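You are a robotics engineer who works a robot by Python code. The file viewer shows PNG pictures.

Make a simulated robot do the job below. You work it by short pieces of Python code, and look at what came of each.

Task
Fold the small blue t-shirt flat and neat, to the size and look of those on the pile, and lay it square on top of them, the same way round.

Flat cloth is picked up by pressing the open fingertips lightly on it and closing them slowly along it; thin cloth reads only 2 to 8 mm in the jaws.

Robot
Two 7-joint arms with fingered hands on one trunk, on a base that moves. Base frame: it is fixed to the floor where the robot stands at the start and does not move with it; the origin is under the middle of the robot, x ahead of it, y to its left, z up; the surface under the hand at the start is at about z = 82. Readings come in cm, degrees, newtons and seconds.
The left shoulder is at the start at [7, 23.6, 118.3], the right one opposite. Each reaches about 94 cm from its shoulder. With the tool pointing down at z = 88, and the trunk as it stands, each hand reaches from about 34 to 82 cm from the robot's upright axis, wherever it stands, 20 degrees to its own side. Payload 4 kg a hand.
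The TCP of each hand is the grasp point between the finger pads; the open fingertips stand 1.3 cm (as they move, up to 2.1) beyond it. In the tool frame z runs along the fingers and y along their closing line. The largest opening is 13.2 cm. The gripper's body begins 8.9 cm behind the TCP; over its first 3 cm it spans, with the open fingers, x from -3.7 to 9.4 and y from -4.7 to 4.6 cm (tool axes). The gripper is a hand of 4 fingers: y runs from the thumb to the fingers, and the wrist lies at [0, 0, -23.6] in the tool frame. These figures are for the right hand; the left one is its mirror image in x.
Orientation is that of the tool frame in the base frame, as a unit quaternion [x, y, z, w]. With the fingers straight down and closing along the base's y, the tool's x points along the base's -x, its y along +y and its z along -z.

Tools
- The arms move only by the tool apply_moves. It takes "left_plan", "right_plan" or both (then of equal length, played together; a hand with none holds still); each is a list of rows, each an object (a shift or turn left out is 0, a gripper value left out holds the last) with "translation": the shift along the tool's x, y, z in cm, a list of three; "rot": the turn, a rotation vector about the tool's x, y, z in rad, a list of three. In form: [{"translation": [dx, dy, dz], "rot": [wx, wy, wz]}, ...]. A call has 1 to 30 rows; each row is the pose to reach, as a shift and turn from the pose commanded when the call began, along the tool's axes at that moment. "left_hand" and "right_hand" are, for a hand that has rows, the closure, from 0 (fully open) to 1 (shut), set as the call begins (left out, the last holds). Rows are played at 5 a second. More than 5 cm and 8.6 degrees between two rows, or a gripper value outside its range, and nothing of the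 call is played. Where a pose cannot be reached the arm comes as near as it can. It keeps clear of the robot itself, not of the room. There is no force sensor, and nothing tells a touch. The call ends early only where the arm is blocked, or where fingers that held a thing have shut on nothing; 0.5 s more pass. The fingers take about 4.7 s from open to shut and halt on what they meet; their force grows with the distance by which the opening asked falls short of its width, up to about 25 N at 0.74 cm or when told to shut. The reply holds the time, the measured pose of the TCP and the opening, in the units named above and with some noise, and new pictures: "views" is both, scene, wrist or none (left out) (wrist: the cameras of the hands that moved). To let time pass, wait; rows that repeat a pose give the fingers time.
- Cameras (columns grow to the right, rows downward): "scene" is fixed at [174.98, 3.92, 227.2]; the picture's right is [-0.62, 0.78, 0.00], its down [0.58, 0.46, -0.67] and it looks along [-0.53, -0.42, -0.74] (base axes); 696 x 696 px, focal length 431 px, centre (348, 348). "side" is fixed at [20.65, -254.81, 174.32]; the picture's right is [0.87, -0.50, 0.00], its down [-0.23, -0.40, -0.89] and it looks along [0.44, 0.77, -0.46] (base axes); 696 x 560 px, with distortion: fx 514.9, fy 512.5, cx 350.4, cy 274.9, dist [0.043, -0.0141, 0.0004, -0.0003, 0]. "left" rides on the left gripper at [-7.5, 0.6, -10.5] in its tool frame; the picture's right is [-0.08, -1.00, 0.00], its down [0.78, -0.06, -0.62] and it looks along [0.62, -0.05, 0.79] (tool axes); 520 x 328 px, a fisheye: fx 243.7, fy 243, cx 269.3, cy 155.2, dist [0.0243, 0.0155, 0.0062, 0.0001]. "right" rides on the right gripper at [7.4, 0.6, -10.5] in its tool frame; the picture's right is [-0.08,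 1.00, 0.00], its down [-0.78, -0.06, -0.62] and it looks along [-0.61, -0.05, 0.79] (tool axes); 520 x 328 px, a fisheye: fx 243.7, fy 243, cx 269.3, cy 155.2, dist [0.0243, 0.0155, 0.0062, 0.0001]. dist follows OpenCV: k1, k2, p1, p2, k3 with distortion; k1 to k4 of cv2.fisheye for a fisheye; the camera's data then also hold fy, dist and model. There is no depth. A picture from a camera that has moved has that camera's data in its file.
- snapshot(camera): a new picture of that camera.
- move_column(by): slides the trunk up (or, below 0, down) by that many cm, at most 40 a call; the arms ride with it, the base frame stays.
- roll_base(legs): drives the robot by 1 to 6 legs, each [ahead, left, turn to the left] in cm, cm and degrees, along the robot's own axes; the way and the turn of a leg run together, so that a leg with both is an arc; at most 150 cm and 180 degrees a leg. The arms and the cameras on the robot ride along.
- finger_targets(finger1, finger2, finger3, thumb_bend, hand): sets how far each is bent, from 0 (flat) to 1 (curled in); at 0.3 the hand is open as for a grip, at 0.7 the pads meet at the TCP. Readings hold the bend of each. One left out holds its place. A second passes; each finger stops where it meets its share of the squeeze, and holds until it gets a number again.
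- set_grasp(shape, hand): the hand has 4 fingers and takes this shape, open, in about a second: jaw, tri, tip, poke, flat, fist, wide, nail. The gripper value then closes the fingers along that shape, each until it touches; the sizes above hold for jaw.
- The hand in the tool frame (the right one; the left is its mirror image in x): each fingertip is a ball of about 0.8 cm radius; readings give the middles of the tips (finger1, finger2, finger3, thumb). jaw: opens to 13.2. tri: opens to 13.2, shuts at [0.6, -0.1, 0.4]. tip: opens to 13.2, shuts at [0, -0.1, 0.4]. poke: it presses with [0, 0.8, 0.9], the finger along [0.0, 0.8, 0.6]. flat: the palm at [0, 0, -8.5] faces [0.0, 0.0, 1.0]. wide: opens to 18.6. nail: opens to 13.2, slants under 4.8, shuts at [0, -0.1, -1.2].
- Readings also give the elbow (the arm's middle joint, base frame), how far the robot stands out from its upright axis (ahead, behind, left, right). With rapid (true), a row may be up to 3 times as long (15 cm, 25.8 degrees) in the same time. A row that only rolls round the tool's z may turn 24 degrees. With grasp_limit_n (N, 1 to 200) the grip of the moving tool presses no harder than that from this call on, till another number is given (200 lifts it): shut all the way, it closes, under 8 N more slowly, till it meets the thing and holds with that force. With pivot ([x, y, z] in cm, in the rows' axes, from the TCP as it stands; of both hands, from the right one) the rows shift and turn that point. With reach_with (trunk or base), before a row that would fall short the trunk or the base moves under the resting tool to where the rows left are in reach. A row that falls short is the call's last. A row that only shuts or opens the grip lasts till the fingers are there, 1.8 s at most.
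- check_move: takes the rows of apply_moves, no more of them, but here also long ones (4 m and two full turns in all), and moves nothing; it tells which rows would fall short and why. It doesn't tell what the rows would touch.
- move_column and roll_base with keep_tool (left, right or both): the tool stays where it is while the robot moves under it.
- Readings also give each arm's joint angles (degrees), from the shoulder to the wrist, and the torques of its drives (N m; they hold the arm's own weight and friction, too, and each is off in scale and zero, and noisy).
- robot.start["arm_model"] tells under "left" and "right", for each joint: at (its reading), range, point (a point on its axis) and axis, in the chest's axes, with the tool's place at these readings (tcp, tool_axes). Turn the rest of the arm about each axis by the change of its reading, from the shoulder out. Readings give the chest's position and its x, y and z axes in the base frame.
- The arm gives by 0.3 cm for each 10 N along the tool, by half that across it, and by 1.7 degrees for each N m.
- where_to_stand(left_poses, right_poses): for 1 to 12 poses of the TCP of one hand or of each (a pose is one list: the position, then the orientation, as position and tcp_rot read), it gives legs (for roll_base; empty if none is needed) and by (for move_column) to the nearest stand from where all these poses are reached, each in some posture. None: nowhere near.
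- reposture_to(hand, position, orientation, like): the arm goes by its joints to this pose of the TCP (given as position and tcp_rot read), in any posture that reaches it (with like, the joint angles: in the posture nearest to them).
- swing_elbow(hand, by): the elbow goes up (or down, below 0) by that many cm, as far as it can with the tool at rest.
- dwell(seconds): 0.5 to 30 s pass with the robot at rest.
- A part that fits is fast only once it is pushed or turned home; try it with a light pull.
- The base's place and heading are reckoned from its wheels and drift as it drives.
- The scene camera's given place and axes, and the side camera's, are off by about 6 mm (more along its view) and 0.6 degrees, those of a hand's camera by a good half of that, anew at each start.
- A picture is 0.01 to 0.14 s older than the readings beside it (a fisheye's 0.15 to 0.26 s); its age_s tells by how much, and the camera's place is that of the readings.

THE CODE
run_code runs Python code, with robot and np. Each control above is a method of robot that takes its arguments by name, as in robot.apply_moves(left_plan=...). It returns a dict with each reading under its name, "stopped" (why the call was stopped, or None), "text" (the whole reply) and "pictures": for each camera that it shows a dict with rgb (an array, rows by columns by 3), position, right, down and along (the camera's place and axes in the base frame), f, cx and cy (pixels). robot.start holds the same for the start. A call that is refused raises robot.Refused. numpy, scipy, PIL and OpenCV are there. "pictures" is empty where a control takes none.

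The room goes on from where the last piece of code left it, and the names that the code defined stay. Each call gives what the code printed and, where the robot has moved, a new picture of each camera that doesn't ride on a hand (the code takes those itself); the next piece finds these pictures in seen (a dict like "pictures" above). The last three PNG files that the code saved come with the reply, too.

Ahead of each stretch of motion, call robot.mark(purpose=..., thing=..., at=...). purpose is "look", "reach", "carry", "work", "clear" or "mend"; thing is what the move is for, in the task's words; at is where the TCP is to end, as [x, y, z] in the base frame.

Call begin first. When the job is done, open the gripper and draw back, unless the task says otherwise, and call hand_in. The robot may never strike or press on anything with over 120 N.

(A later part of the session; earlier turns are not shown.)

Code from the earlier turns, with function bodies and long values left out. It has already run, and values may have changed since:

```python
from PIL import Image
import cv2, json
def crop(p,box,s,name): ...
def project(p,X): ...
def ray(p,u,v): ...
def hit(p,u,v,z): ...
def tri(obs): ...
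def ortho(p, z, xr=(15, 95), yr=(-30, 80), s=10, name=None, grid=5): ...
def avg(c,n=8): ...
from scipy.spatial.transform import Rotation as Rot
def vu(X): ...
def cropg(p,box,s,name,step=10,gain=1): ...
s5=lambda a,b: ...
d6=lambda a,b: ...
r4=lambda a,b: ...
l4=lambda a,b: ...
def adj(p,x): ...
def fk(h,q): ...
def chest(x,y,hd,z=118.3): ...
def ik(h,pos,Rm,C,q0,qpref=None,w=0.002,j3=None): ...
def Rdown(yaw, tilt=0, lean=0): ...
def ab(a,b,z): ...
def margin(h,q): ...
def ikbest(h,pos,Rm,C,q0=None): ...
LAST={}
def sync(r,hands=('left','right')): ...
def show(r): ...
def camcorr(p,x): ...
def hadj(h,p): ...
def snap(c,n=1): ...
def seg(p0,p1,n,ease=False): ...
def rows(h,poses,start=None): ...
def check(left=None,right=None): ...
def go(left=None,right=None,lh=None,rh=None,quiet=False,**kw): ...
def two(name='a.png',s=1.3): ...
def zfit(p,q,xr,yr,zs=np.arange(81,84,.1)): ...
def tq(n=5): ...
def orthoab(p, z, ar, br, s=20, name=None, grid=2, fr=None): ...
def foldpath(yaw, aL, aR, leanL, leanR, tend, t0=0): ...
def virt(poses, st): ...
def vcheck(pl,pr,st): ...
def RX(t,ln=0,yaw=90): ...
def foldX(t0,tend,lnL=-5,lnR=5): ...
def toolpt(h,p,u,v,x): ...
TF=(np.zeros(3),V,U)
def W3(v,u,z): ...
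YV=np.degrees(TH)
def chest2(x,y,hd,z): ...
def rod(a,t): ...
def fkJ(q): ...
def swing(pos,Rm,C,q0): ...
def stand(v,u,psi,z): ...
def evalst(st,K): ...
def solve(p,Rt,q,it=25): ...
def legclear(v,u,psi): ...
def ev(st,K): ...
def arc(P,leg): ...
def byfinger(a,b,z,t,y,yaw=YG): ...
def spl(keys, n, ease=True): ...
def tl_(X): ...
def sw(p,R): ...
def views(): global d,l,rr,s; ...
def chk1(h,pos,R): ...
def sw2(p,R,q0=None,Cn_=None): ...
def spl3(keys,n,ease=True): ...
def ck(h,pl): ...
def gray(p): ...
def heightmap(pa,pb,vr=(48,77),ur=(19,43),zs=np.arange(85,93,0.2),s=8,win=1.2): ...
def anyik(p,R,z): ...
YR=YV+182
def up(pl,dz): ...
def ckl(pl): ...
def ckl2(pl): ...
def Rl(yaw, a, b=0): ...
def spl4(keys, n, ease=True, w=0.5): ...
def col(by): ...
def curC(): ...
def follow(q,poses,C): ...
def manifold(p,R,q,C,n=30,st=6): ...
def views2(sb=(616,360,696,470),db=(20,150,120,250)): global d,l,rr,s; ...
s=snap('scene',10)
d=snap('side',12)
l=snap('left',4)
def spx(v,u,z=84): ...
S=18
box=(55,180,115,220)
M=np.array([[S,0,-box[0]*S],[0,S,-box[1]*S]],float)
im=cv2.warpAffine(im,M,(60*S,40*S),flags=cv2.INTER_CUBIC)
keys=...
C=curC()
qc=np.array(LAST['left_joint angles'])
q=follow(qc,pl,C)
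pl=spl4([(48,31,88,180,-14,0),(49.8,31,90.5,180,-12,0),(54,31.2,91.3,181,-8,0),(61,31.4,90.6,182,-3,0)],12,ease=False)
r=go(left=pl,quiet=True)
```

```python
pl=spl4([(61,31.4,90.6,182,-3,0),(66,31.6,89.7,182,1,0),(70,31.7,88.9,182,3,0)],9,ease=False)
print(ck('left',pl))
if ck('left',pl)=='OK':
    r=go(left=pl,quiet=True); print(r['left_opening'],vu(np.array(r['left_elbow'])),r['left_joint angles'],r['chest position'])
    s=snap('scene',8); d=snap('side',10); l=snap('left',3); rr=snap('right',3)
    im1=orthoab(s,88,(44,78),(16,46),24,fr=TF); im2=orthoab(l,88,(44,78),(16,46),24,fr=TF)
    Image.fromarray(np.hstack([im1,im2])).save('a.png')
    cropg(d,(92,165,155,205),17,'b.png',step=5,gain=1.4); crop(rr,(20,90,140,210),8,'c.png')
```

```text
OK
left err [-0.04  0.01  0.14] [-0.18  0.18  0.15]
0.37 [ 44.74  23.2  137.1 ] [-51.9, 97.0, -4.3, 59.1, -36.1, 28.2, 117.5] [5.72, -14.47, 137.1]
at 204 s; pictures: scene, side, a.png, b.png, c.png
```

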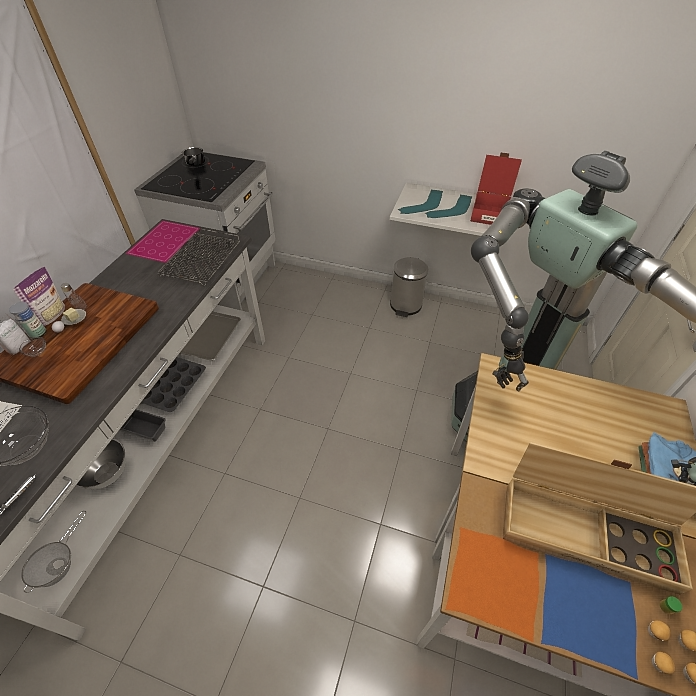

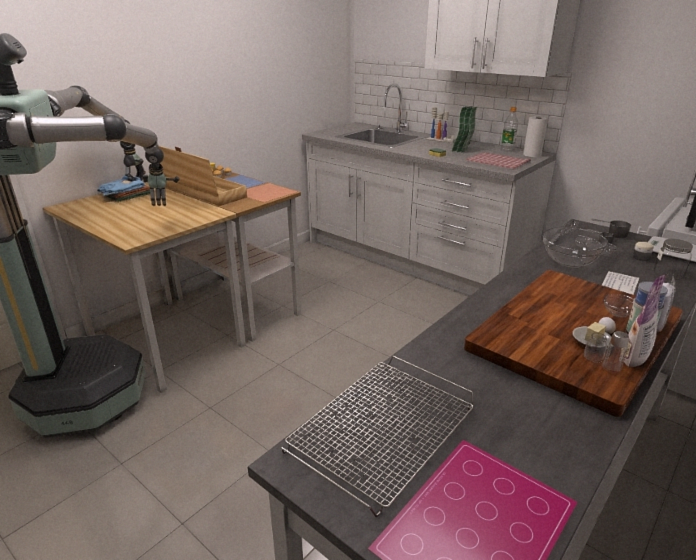

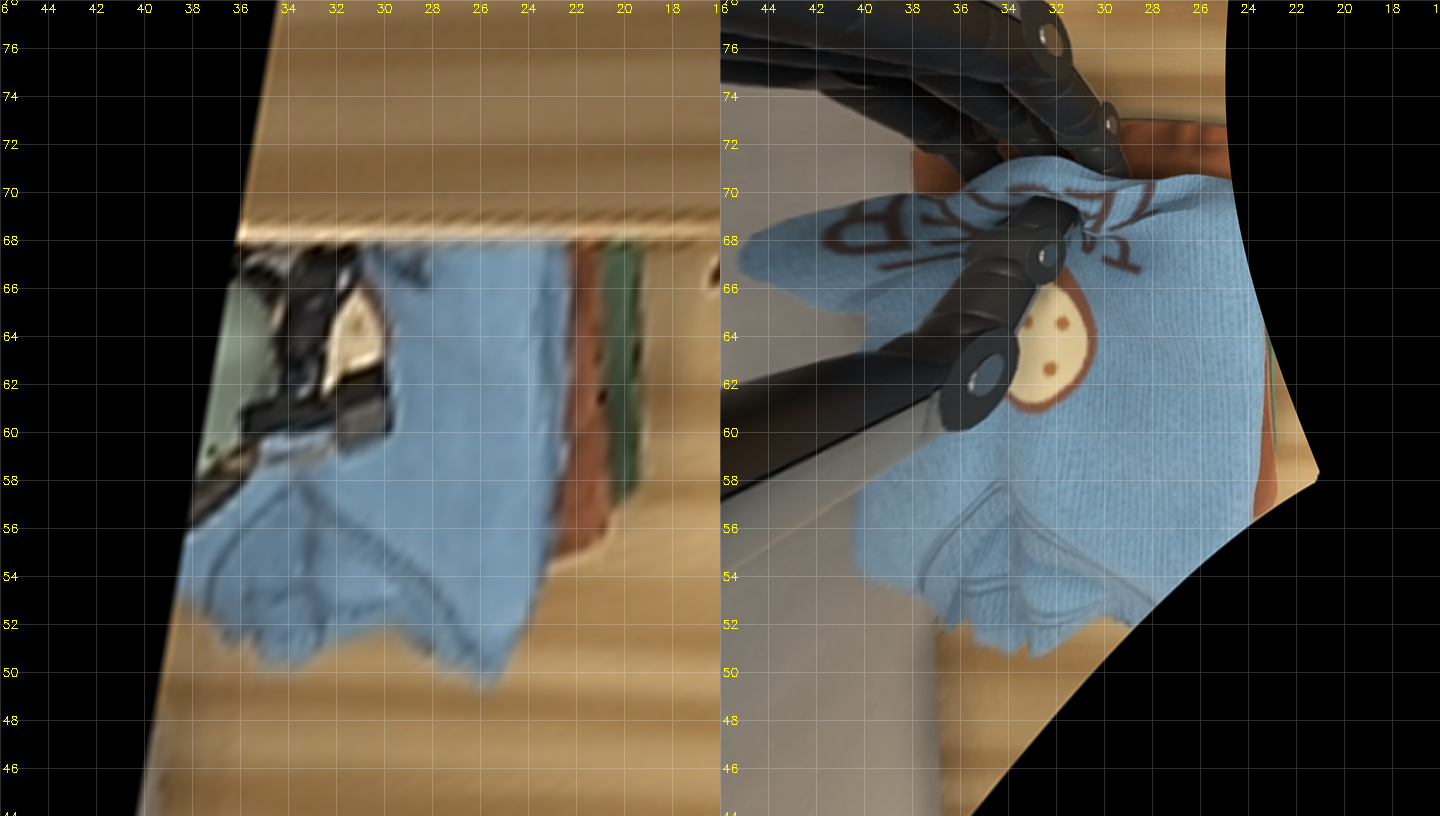

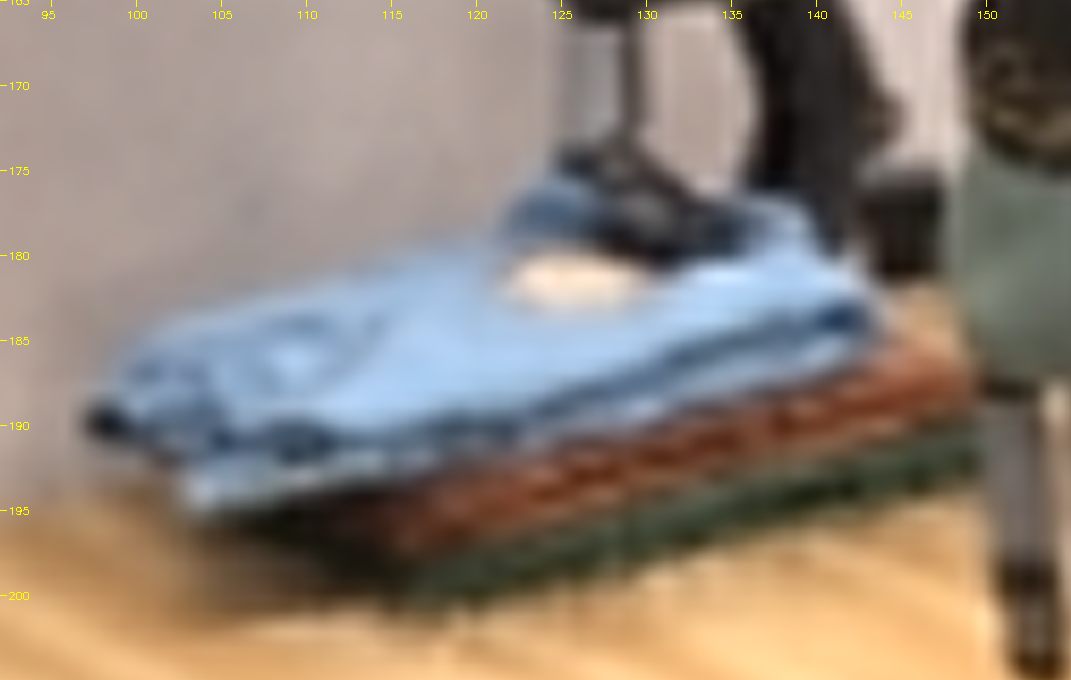

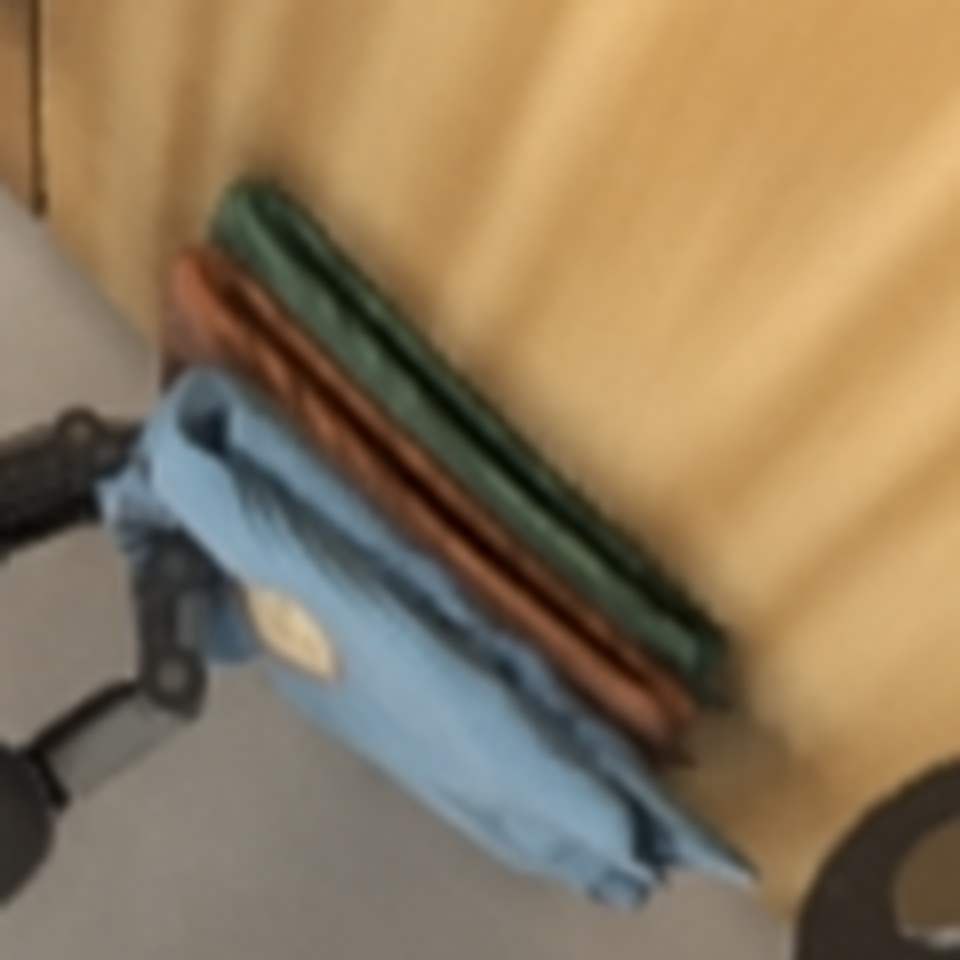

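```python
pl1=spl4([(70,31.7,88.9,182,3,0),(72.1,31.2,88.7,182,6,0)],4,ease=False)
pl2=spl4([(72.1,31.2,88.7,182,6,0),(73.9,31.2,88.8,182,9,0)],6,ease=False)+spl4([(73.9,31.2,88.8,182,9,0),(74.2,31.2,92,182,11,0),(71,31,97,175,12,0),(63,30.5,100,150,10,0)],10)
print(ckl(pl1+pl2))
```

```text
OK
at 204 s; pictures: scene, side
```

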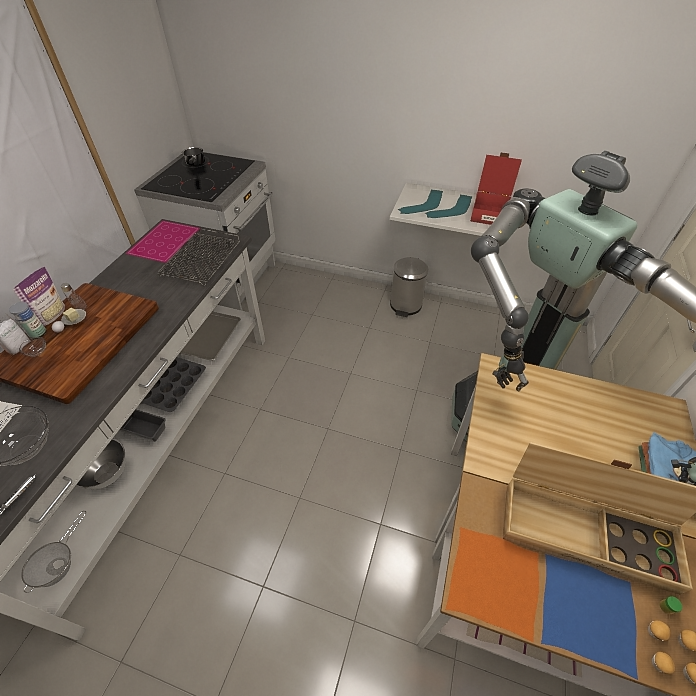

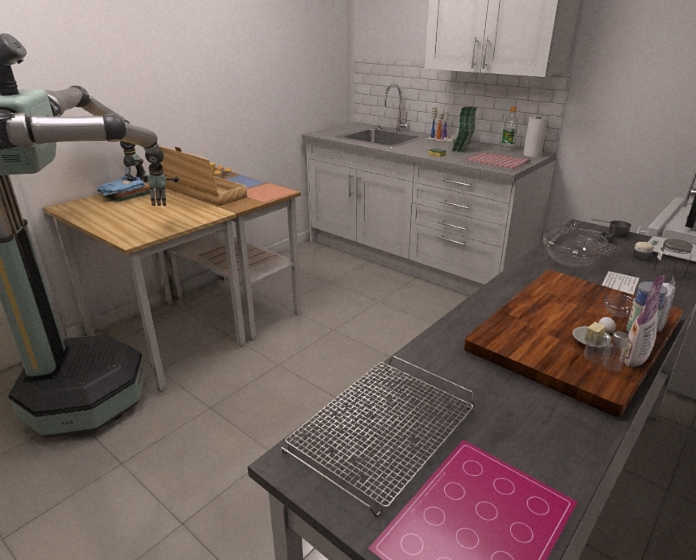

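```python
robot.mark(purpose='carry',thing='small blue t-shirt',at=list(W3(72.1,31.2,88.7)))
r=go(left=pl1,quiet=True)
robot.mark(purpose='clear',thing='small blue t-shirt',at=list(W3(74.2,31.2,92)))
pl=spl4([(72.1,31.2,88.7,182,6,0),(74.0,31.2,88.8,182,9,0)],8,ease=False)+[(W3(74.2,31.2,89.6),Rl(YR,9.5))]
r=go(left=pl,lh=0.6,quiet=True); print(r['left_opening'],vu(np.array(r['left_elbow'])),r['left_joint angles'])
l=snap('left',2); crop(l,(100,0,520,300),3,'a.png'); rr=snap('right',3); crop(rr,(10,80,140,210),7,'c.png')
```

```text
left err [-0.08 -0.05  0.16] [0.06 0.35 0.1 ]
left err [-0.12  0.01  0.13] [0.14 0.   0.23]
5.24 [ 45.36  22.53 137.5 ] [-56.3, 98.7, -2.4, 58.2, -27.2, 26.7, 122.9]
at 207 s; pictures: scene, side, a.png, c.png
```

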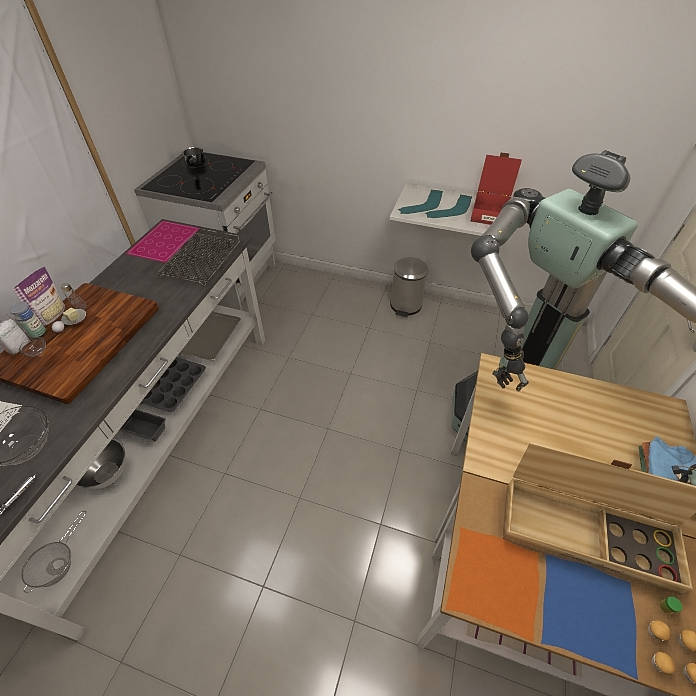

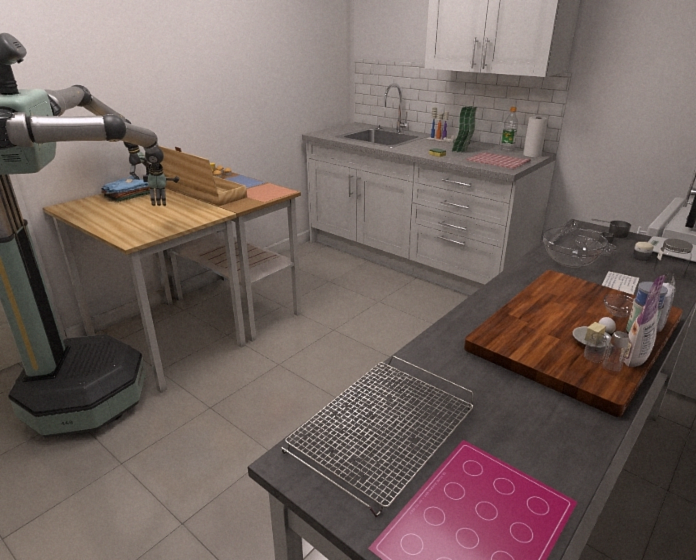

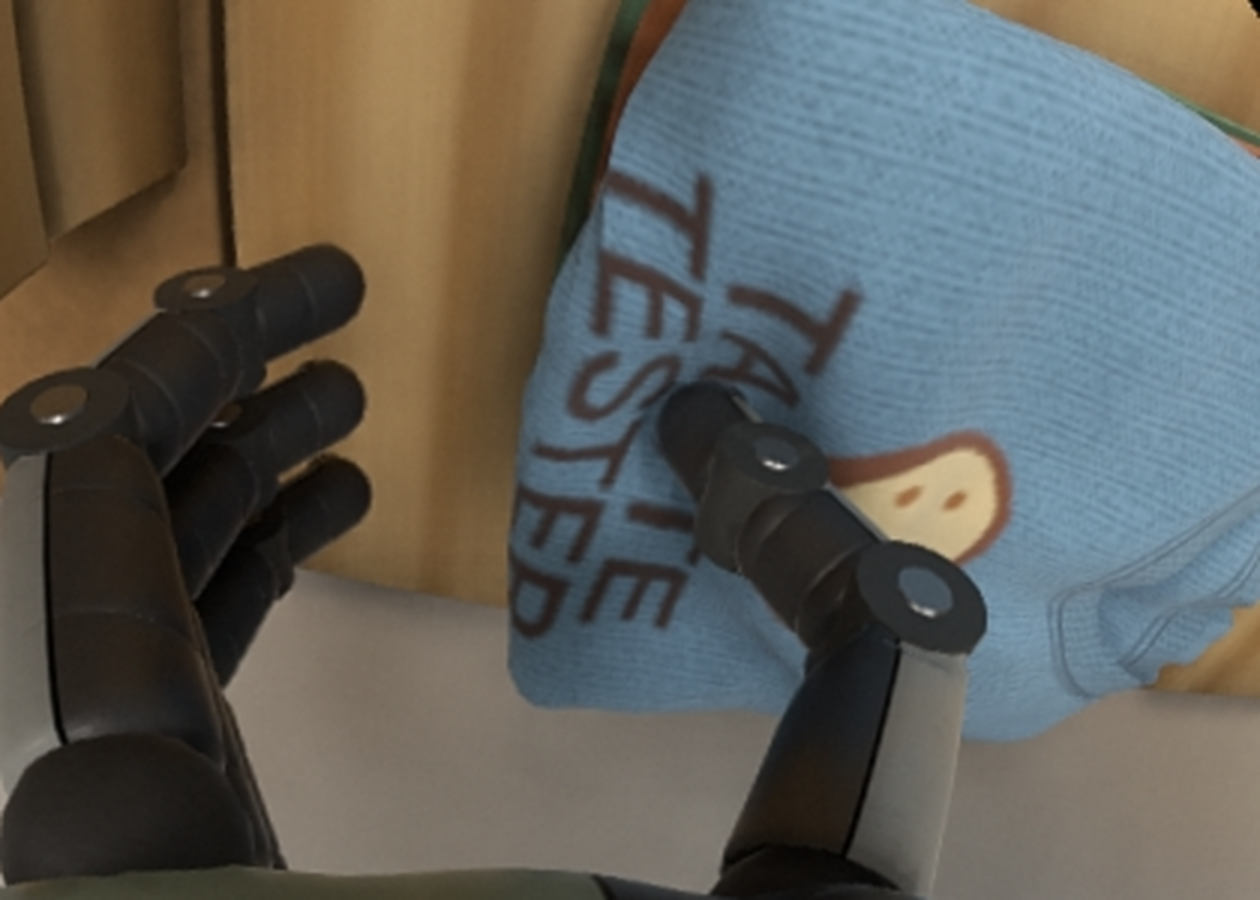

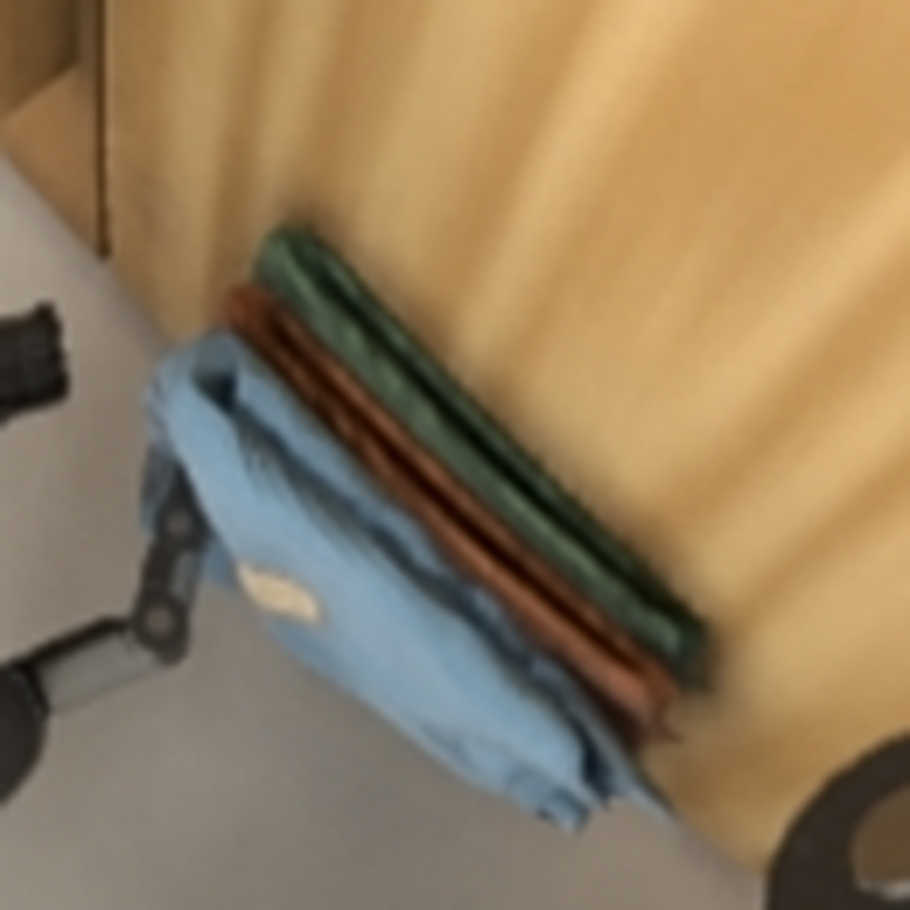

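```python
robot.mark(purpose='clear',thing='small blue t-shirt',at=list(W3(55,30.5,98.5)))
pl=spl4([(74.2,31.2,89.6,182,9.5,0),(74,31.2,92.5,182,11,0),(71,31,97.5,176,12,0),(65,31,101,160,9,0)],10)
pl2=spl4([(65,31,101,160,9,0),(60,31,101,125,8,0),(56,31,99.5,92,6,0)],11)
print(ckl(pl+pl2))
if ckl(pl+pl2)=='OK':
    r=go(left=pl,quiet=True); La=snap('left',4); print(r['left_joint angles'])
    r=go(left=pl2,quiet=True); Lb=snap('left',4); print(r['left_joint angles'],vu(np.array(r['left_elbow'])))
    s=snap('scene',8); d=snap('side',10); rr=snap('right',3)
    ims=[orthoab(p,88,(46,78),(17,45),19,fr=TF) for p in (s,La,Lb)]
    Image.fromarray(np.hstack(ims)).save('a.png')
    cropg(d,(92,165,155,205),17,'b.png',step=5,gain=1.4); crop(Lb,(150,0,420,230),4,'c.png')
    H,Q=heightmap(La,Lb,win=0.9)
    print('   u',*[f'{u:5d}' for u in range(40,21,-2)])
    for v in list(range(74,50,-2)): print(f'{v:4d}',*[ (f'{H[int((77-v)*8),int((43-u)*8)]:5.1f}' if Q[int((77-v)*8),int((43-u)*8)]>0.5 else '    .') for u in range(40,21,-2)])
```

```text
OK
left err [-0.09 -0.05  0.18] [-0.13 -0.13 -0.04]
[0.2, 121.0, -67.5, 91.9, -14.2, 23.3, 111.6]
left err [-0.15 -0.02  0.12] [ 0.01 -0.15  0.24]
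[-11.2, 127.4, -76.8, 104.6, 5.3, 17.4, 49.2] [ 41.02  19.63 155.38]
   u    40    38    36    34    32    30    28    26    24    22
  74     .     .     .     .     .  92.8  92.8  92.8     .  87.6
  72     .     .     .     .     .  92.8  92.8     .     .  89.8
  70     .     .     .     .     .     .     .     .     .     .
  68     .     .     .     .     .  89.4     .     .     .     .
  66     .     .     .     .     .  89.8     .     .     .     .
  64     .     .  92.2  88.2  88.2  88.0  85.0     .     .     .
  62     .  92.4  86.8  88.2     .     .  85.0  85.0  85.2     .
  60     .  86.4  87.0     .  85.8  89.0     .     .     .     .
  58  85.0  85.6  86.8  88.0  88.4  88.8     .     .     .     .
  56  86.6     .  87.0  88.0  88.2     .     .     .     .     .
  54  86.6     .  87.0     .     .     .     .     .     .     .
  52     .     .  86.8  92.6     .     .     .     .     .     .
at 213 s; pictures: scene, side, a.png, b.png, c.png
```

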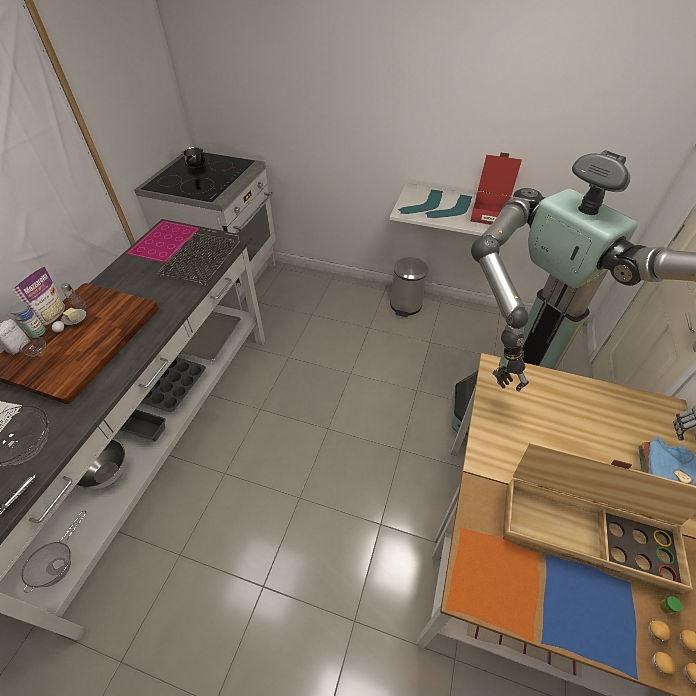

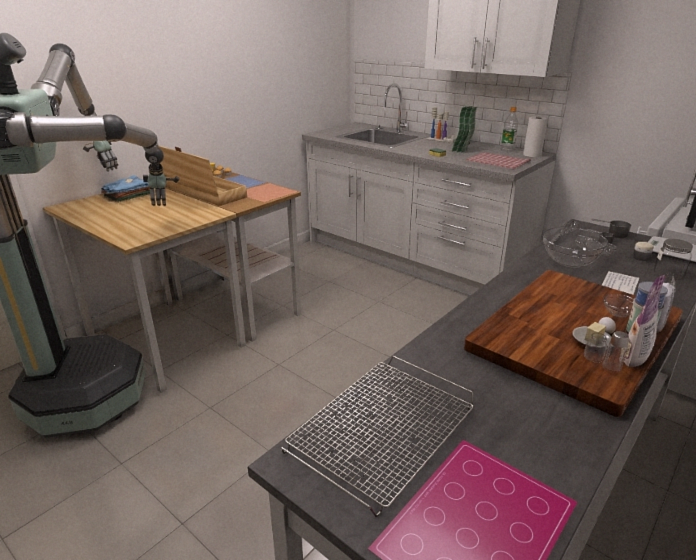

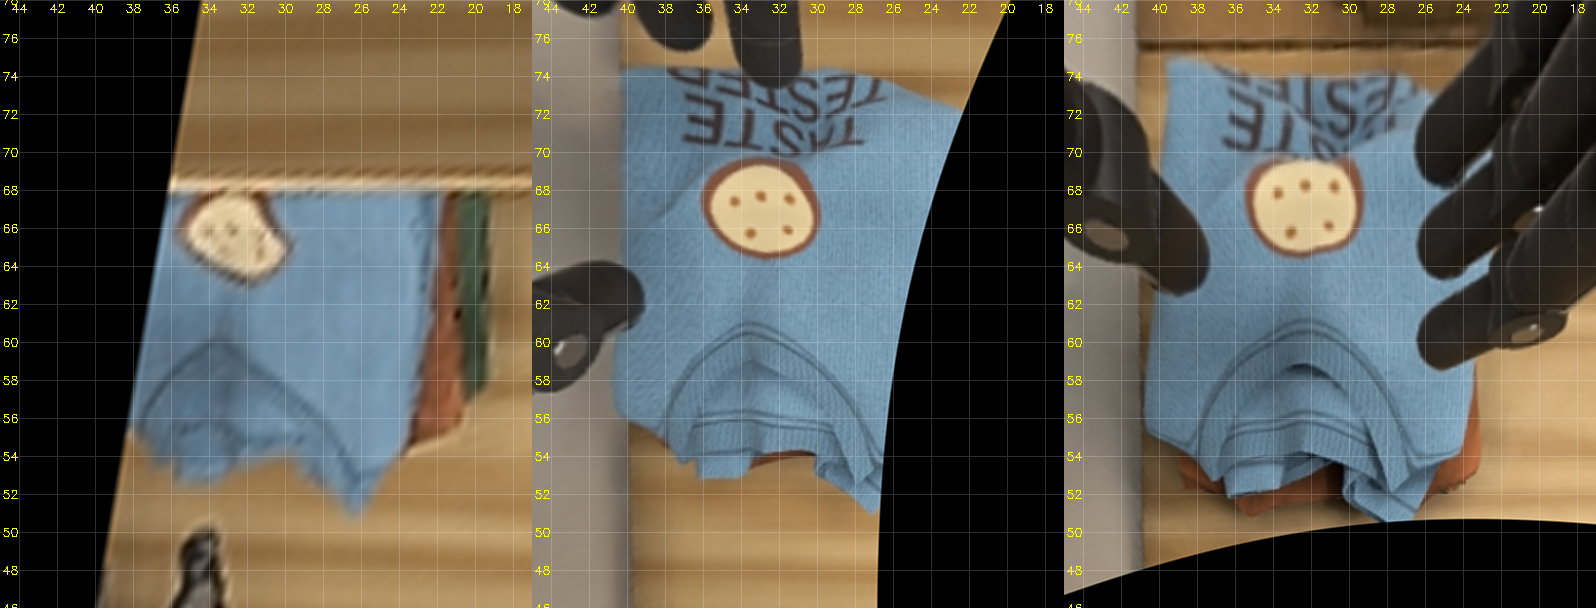

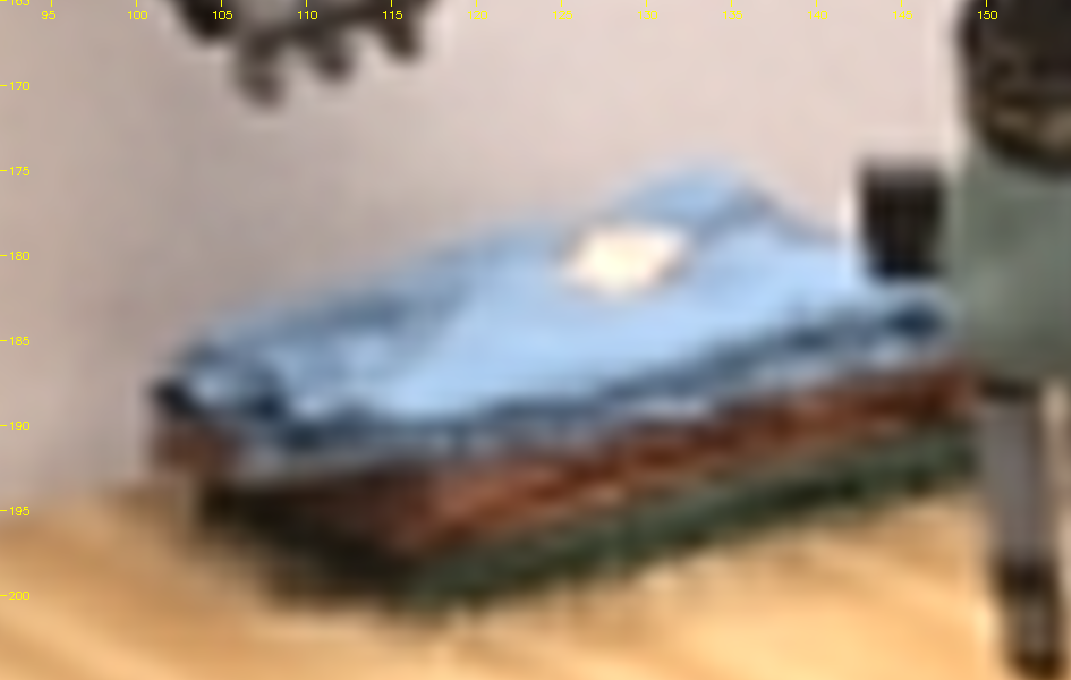

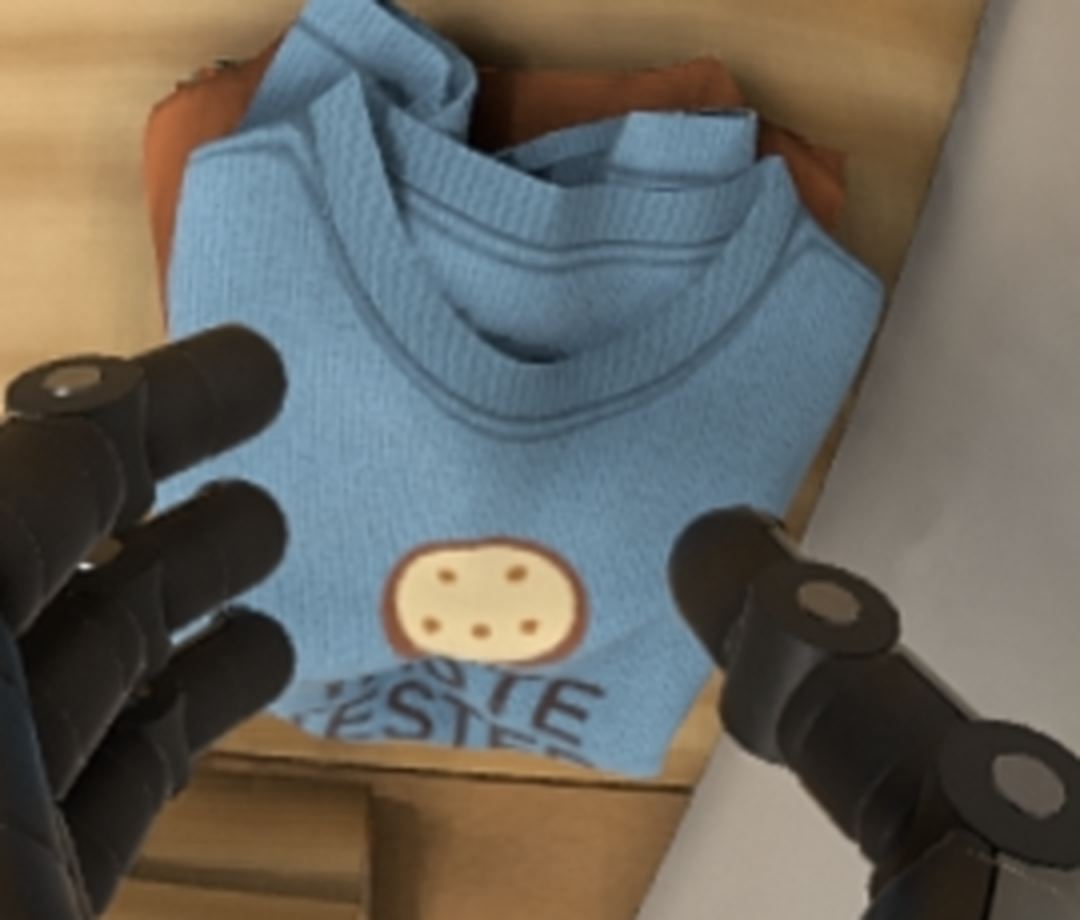

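```python
pl=spl4([(56,31,99.5,92,6,0),(50.5,31,95.5,90,22,0),(47.5,31,89.3,90,38,0)],10)
print(ckl(pl+[(W3(52,31.5,88),Rl(YV+90,30)),(W3(52,31.5,86.5),Rl(YV+90,25))]))
robot.mark(purpose='mend',thing='small blue t-shirt',at=list(W3(52.2,31.5,87.5)))
if ck('left',pl)=='OK':
    r=go(left=pl,quiet=True); print(r['left_joint angles'],vu(np.array(r['left_elbow'])))
    Lc=snap('left',6); p=dict(Lc); p['rgb']=np.clip(255*(Lc['rgb']/255.)**0.7,0,255).astype(np.uint8)
    im=Image.fromarray(p['rgb']).crop((160,70,410,220)).rotate(180).resize((1500,900),Image.LANCZOS); im.save('b.png'); print(vu(Lc['position']))
```

```text
OK
left err [-0.07 -0.13  0.16] [ 0.14 -0.02  0.08]
[0.7, 98.8, -117.4, 107.4, 62.5, -23.4, 19.7] [ 39.68  27.42 139.8 ]
[35.12 30.29 93.11]
at 216 s; pictures: scene, side, b.png
```

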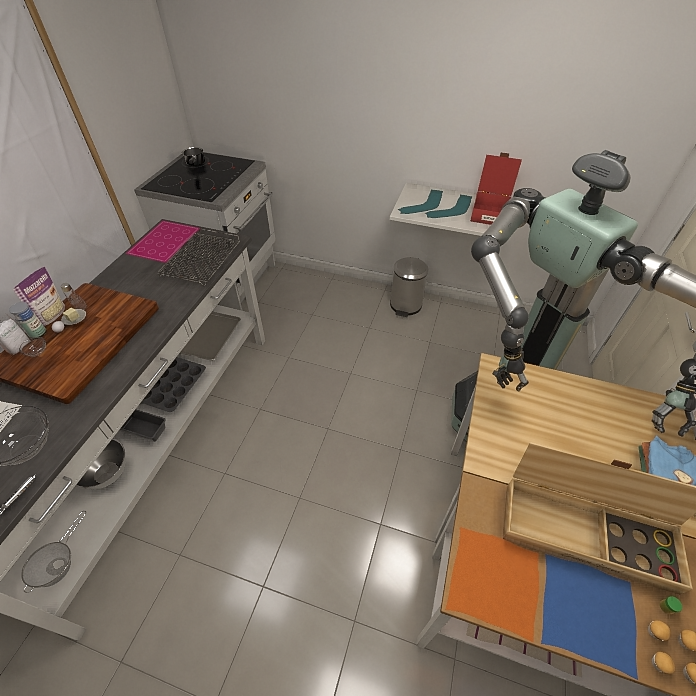

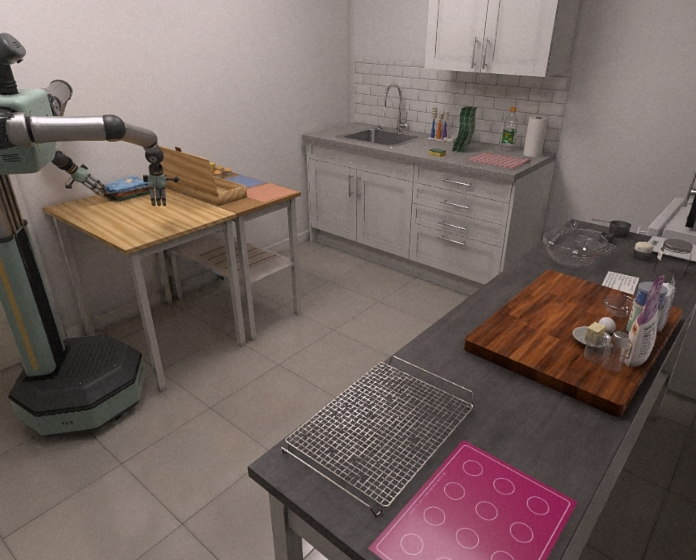

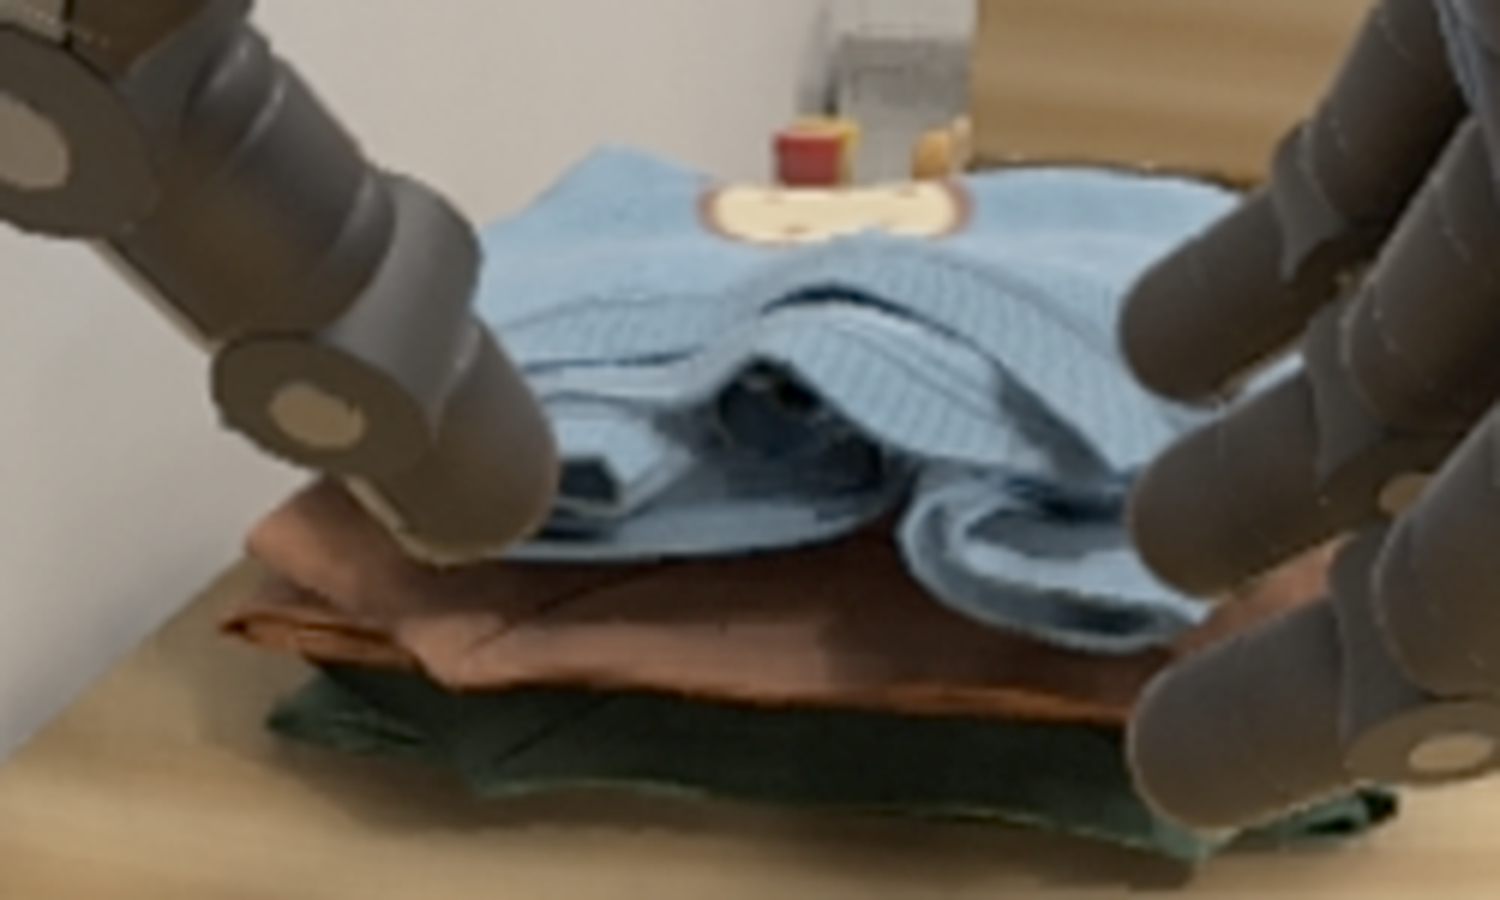

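```python
def lc(x,y): return (410-x/6,220-y/6)
def lb(x,y): return (150+x/4,y/4)
for nm,o in dict(flapL_in=[(Lb,*lb(630,113)),(Lc,*lc(605,458))],curl=[(Lb,*lb(474,80)),(Lc,*lc(905,540))],
  orangeneckL=[(Lb,*lb(710,60)),(Lc,*lc(455,685))],backcollar_mid=[(Lb,*lb(560,188)),(Lc,*lc(765,355))],neckR=[(Lb,*lb(355,72)),(Lc,*lc(1112,475))],
  hemLmid=[(Lb,*lb(560,130)),(Lc,*lc(730,555))],frontband=[(Lb,*lb(535,362)),(Lc,*lc(830,285))],noseL=[(Lb,*lb(660,775)),(Lc,*lc(608,147))]).items():
    X,e=tri(o); print(nm,vu(X),e)
ims=[orthoab(p,86.5,(47,60),(20,42),36,grid=1,fr=TF) for p in (La,Lb)]
Image.fromarray(np.vstack(ims)).save('a.png')
```

```text
flapL_in [52.39 33.91 87.75] [array([1.8, 0.1]), array([-2.1, -0.3])]
curl [52.32 30.29 86.97] [array([-0.4, -0. ]), array([ 0.5, -0. ])]
orangeneckL [51.39 35.87 84.89] [array([-0.3,  0. ]), array([0.4, 0. ])]
backcollar_mid [54.04 32.33 88.84] [array([-0.8, -0. ]), array([0.8, 0.1])]
neckR [52.14 27.79 88.02] [array([-0.2, -0. ]), array([ 0.2, -0. ])]
hemLmid [53.44 32.52 86.18] [array([0.6, 0.1]), array([-0.8, -0.1])]
frontband [58.24 32.07 89.14] [array([-4.1, -0.5]), array([3.9, 0.5])]
noseL [72.17 38.61 90.04] [array([-1.4, -0.1]), array([1.1, 0.2])]
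at 216 s; pictures: a.png
```

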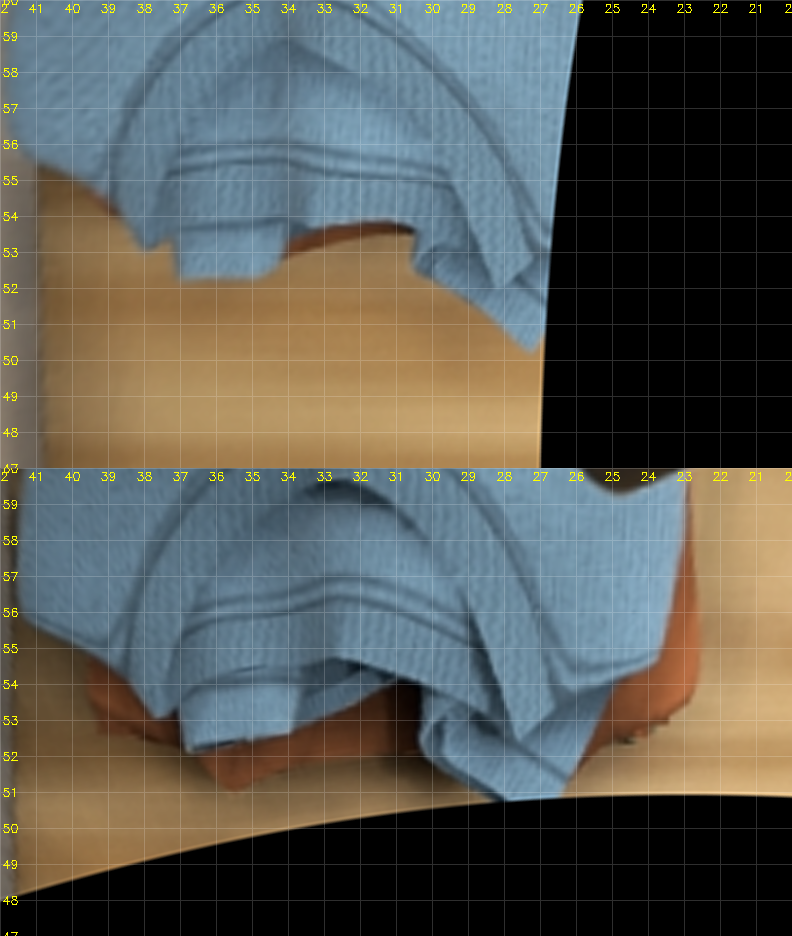

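```python
def two_tips(th,fi,z,ln):
    th=np.array(th,float);fi=np.array(fi,float); yaw=np.degrees(np.arctan2(*(th-fi)[::-1]))
    R=Rdown(YV+yaw,0,ln); m_=(th+fi)/2
    return (W3(m_[0],m_[1],z)-R@np.array([0,-0.05,0.45]),R)
def tipsvu(r):
    R=Rot.from_quat(r['left_tcp_rot']).as_matrix(); return [np.round(vu(np.array(r['left_position'])+R@np.array(t)),1) for t in r['left_fingertips']]
pl=[(W3(48.8,31.2,90.4),Rdown(YV+87,0,-33)),two_tips((51.9,35),(51,28),90.3,-28),two_tips((52.7,35.1),(51.6,28.1),89.3,-25),two_tips((52.8,35.1),(51.65,28.1),88.3,-25),two_tips((52.8,35.1),(51.65,28.1),87.6,-25)]
print(ck('left',pl))
if ck('left',pl)=='OK':
    r=go(left=pl,quiet=True); print(r['left_joint angles'],tipsvu(r))
    l=snap('left',3); crop(l,(140,40,420,230),5,'a.png')
    im=Image.open('a.png').rotate(180); im.save('a.png')
```

```text
OK
left err [-0.08 -0.08  0.18] [ 0.15 -0.04  0.12]
[1.1, 106.5, -102.3, 101.4, 33.3, -6.0, 25.4] [array([49.6, 28.5, 86.7]), array([51.5, 28. , 87.7]), array([53.6, 27.8, 88.8]), array([52.7, 35. , 87.8])]
at 217 s; pictures: scene, side, a.png
```

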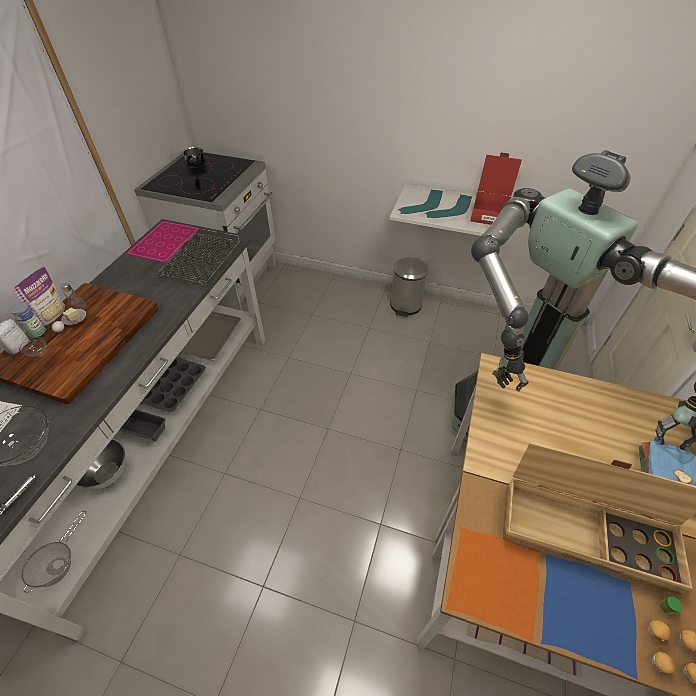

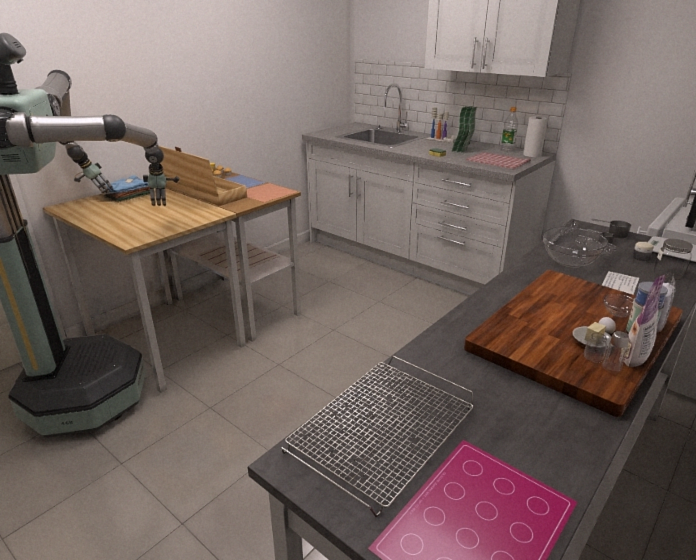

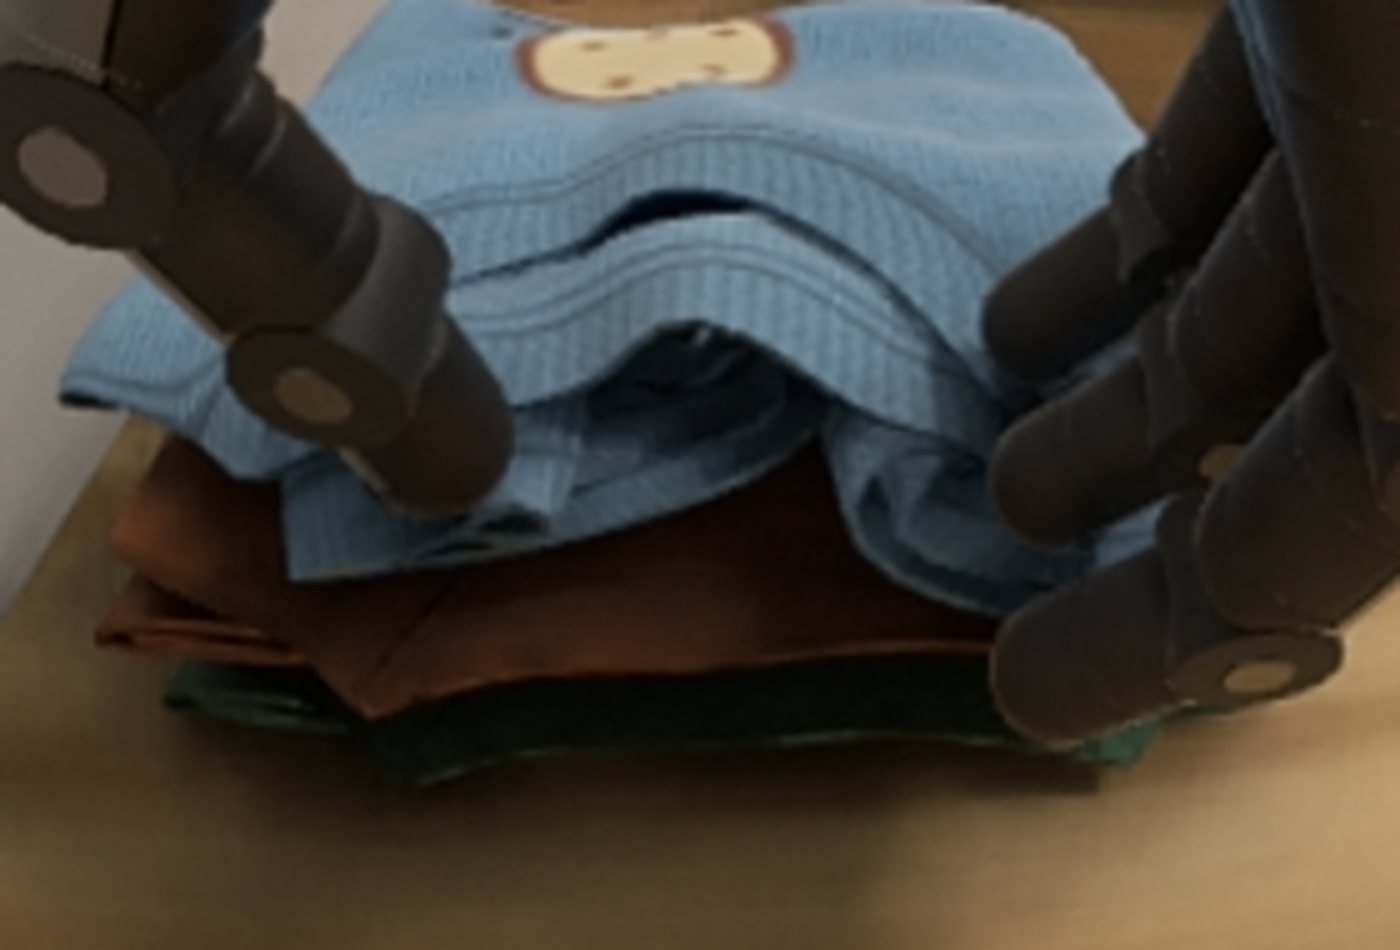

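```python
r=go(left=[two_tips((52.8,35.1),(51.65,28.1),87.3,-25)],quiet=True); print(tipsvu(r))
pl=[two_tips((52.8,35.1+1.7*i/6),(51.65+0.1*i/6,28.1-1.7*i/6),87.3,-25) for i in range(1,7)]
r=go(left=pl,lh=0.34,quiet=True); print(r['left_opening'],tipsvu(r))
l=snap('left',3); crop(l,(130,40,430,230),5,'a.png')
im=Image.open('a.png').rotate(180); im.save('a.png')
```

```text
left err [-0.06 -0.04  0.23] [ 0.26 -0.03  0.15]
[array([49.7, 28.5, 86.4]), array([51.6, 28.1, 87.4]), array([53.7, 27.8, 88.5]), array([52.7, 35.1, 87.5])]
left err [-0.13 -0.02  0.12] [-0.03  0.09 -0.05]
8.92 [array([49.6, 26.8, 86.3]), array([51.6, 26.2, 87.2]), array([53.8, 26.4, 88.3]), array([52.6, 36.6, 87.5])]
at 220 s; pictures: scene, side, a.png
```

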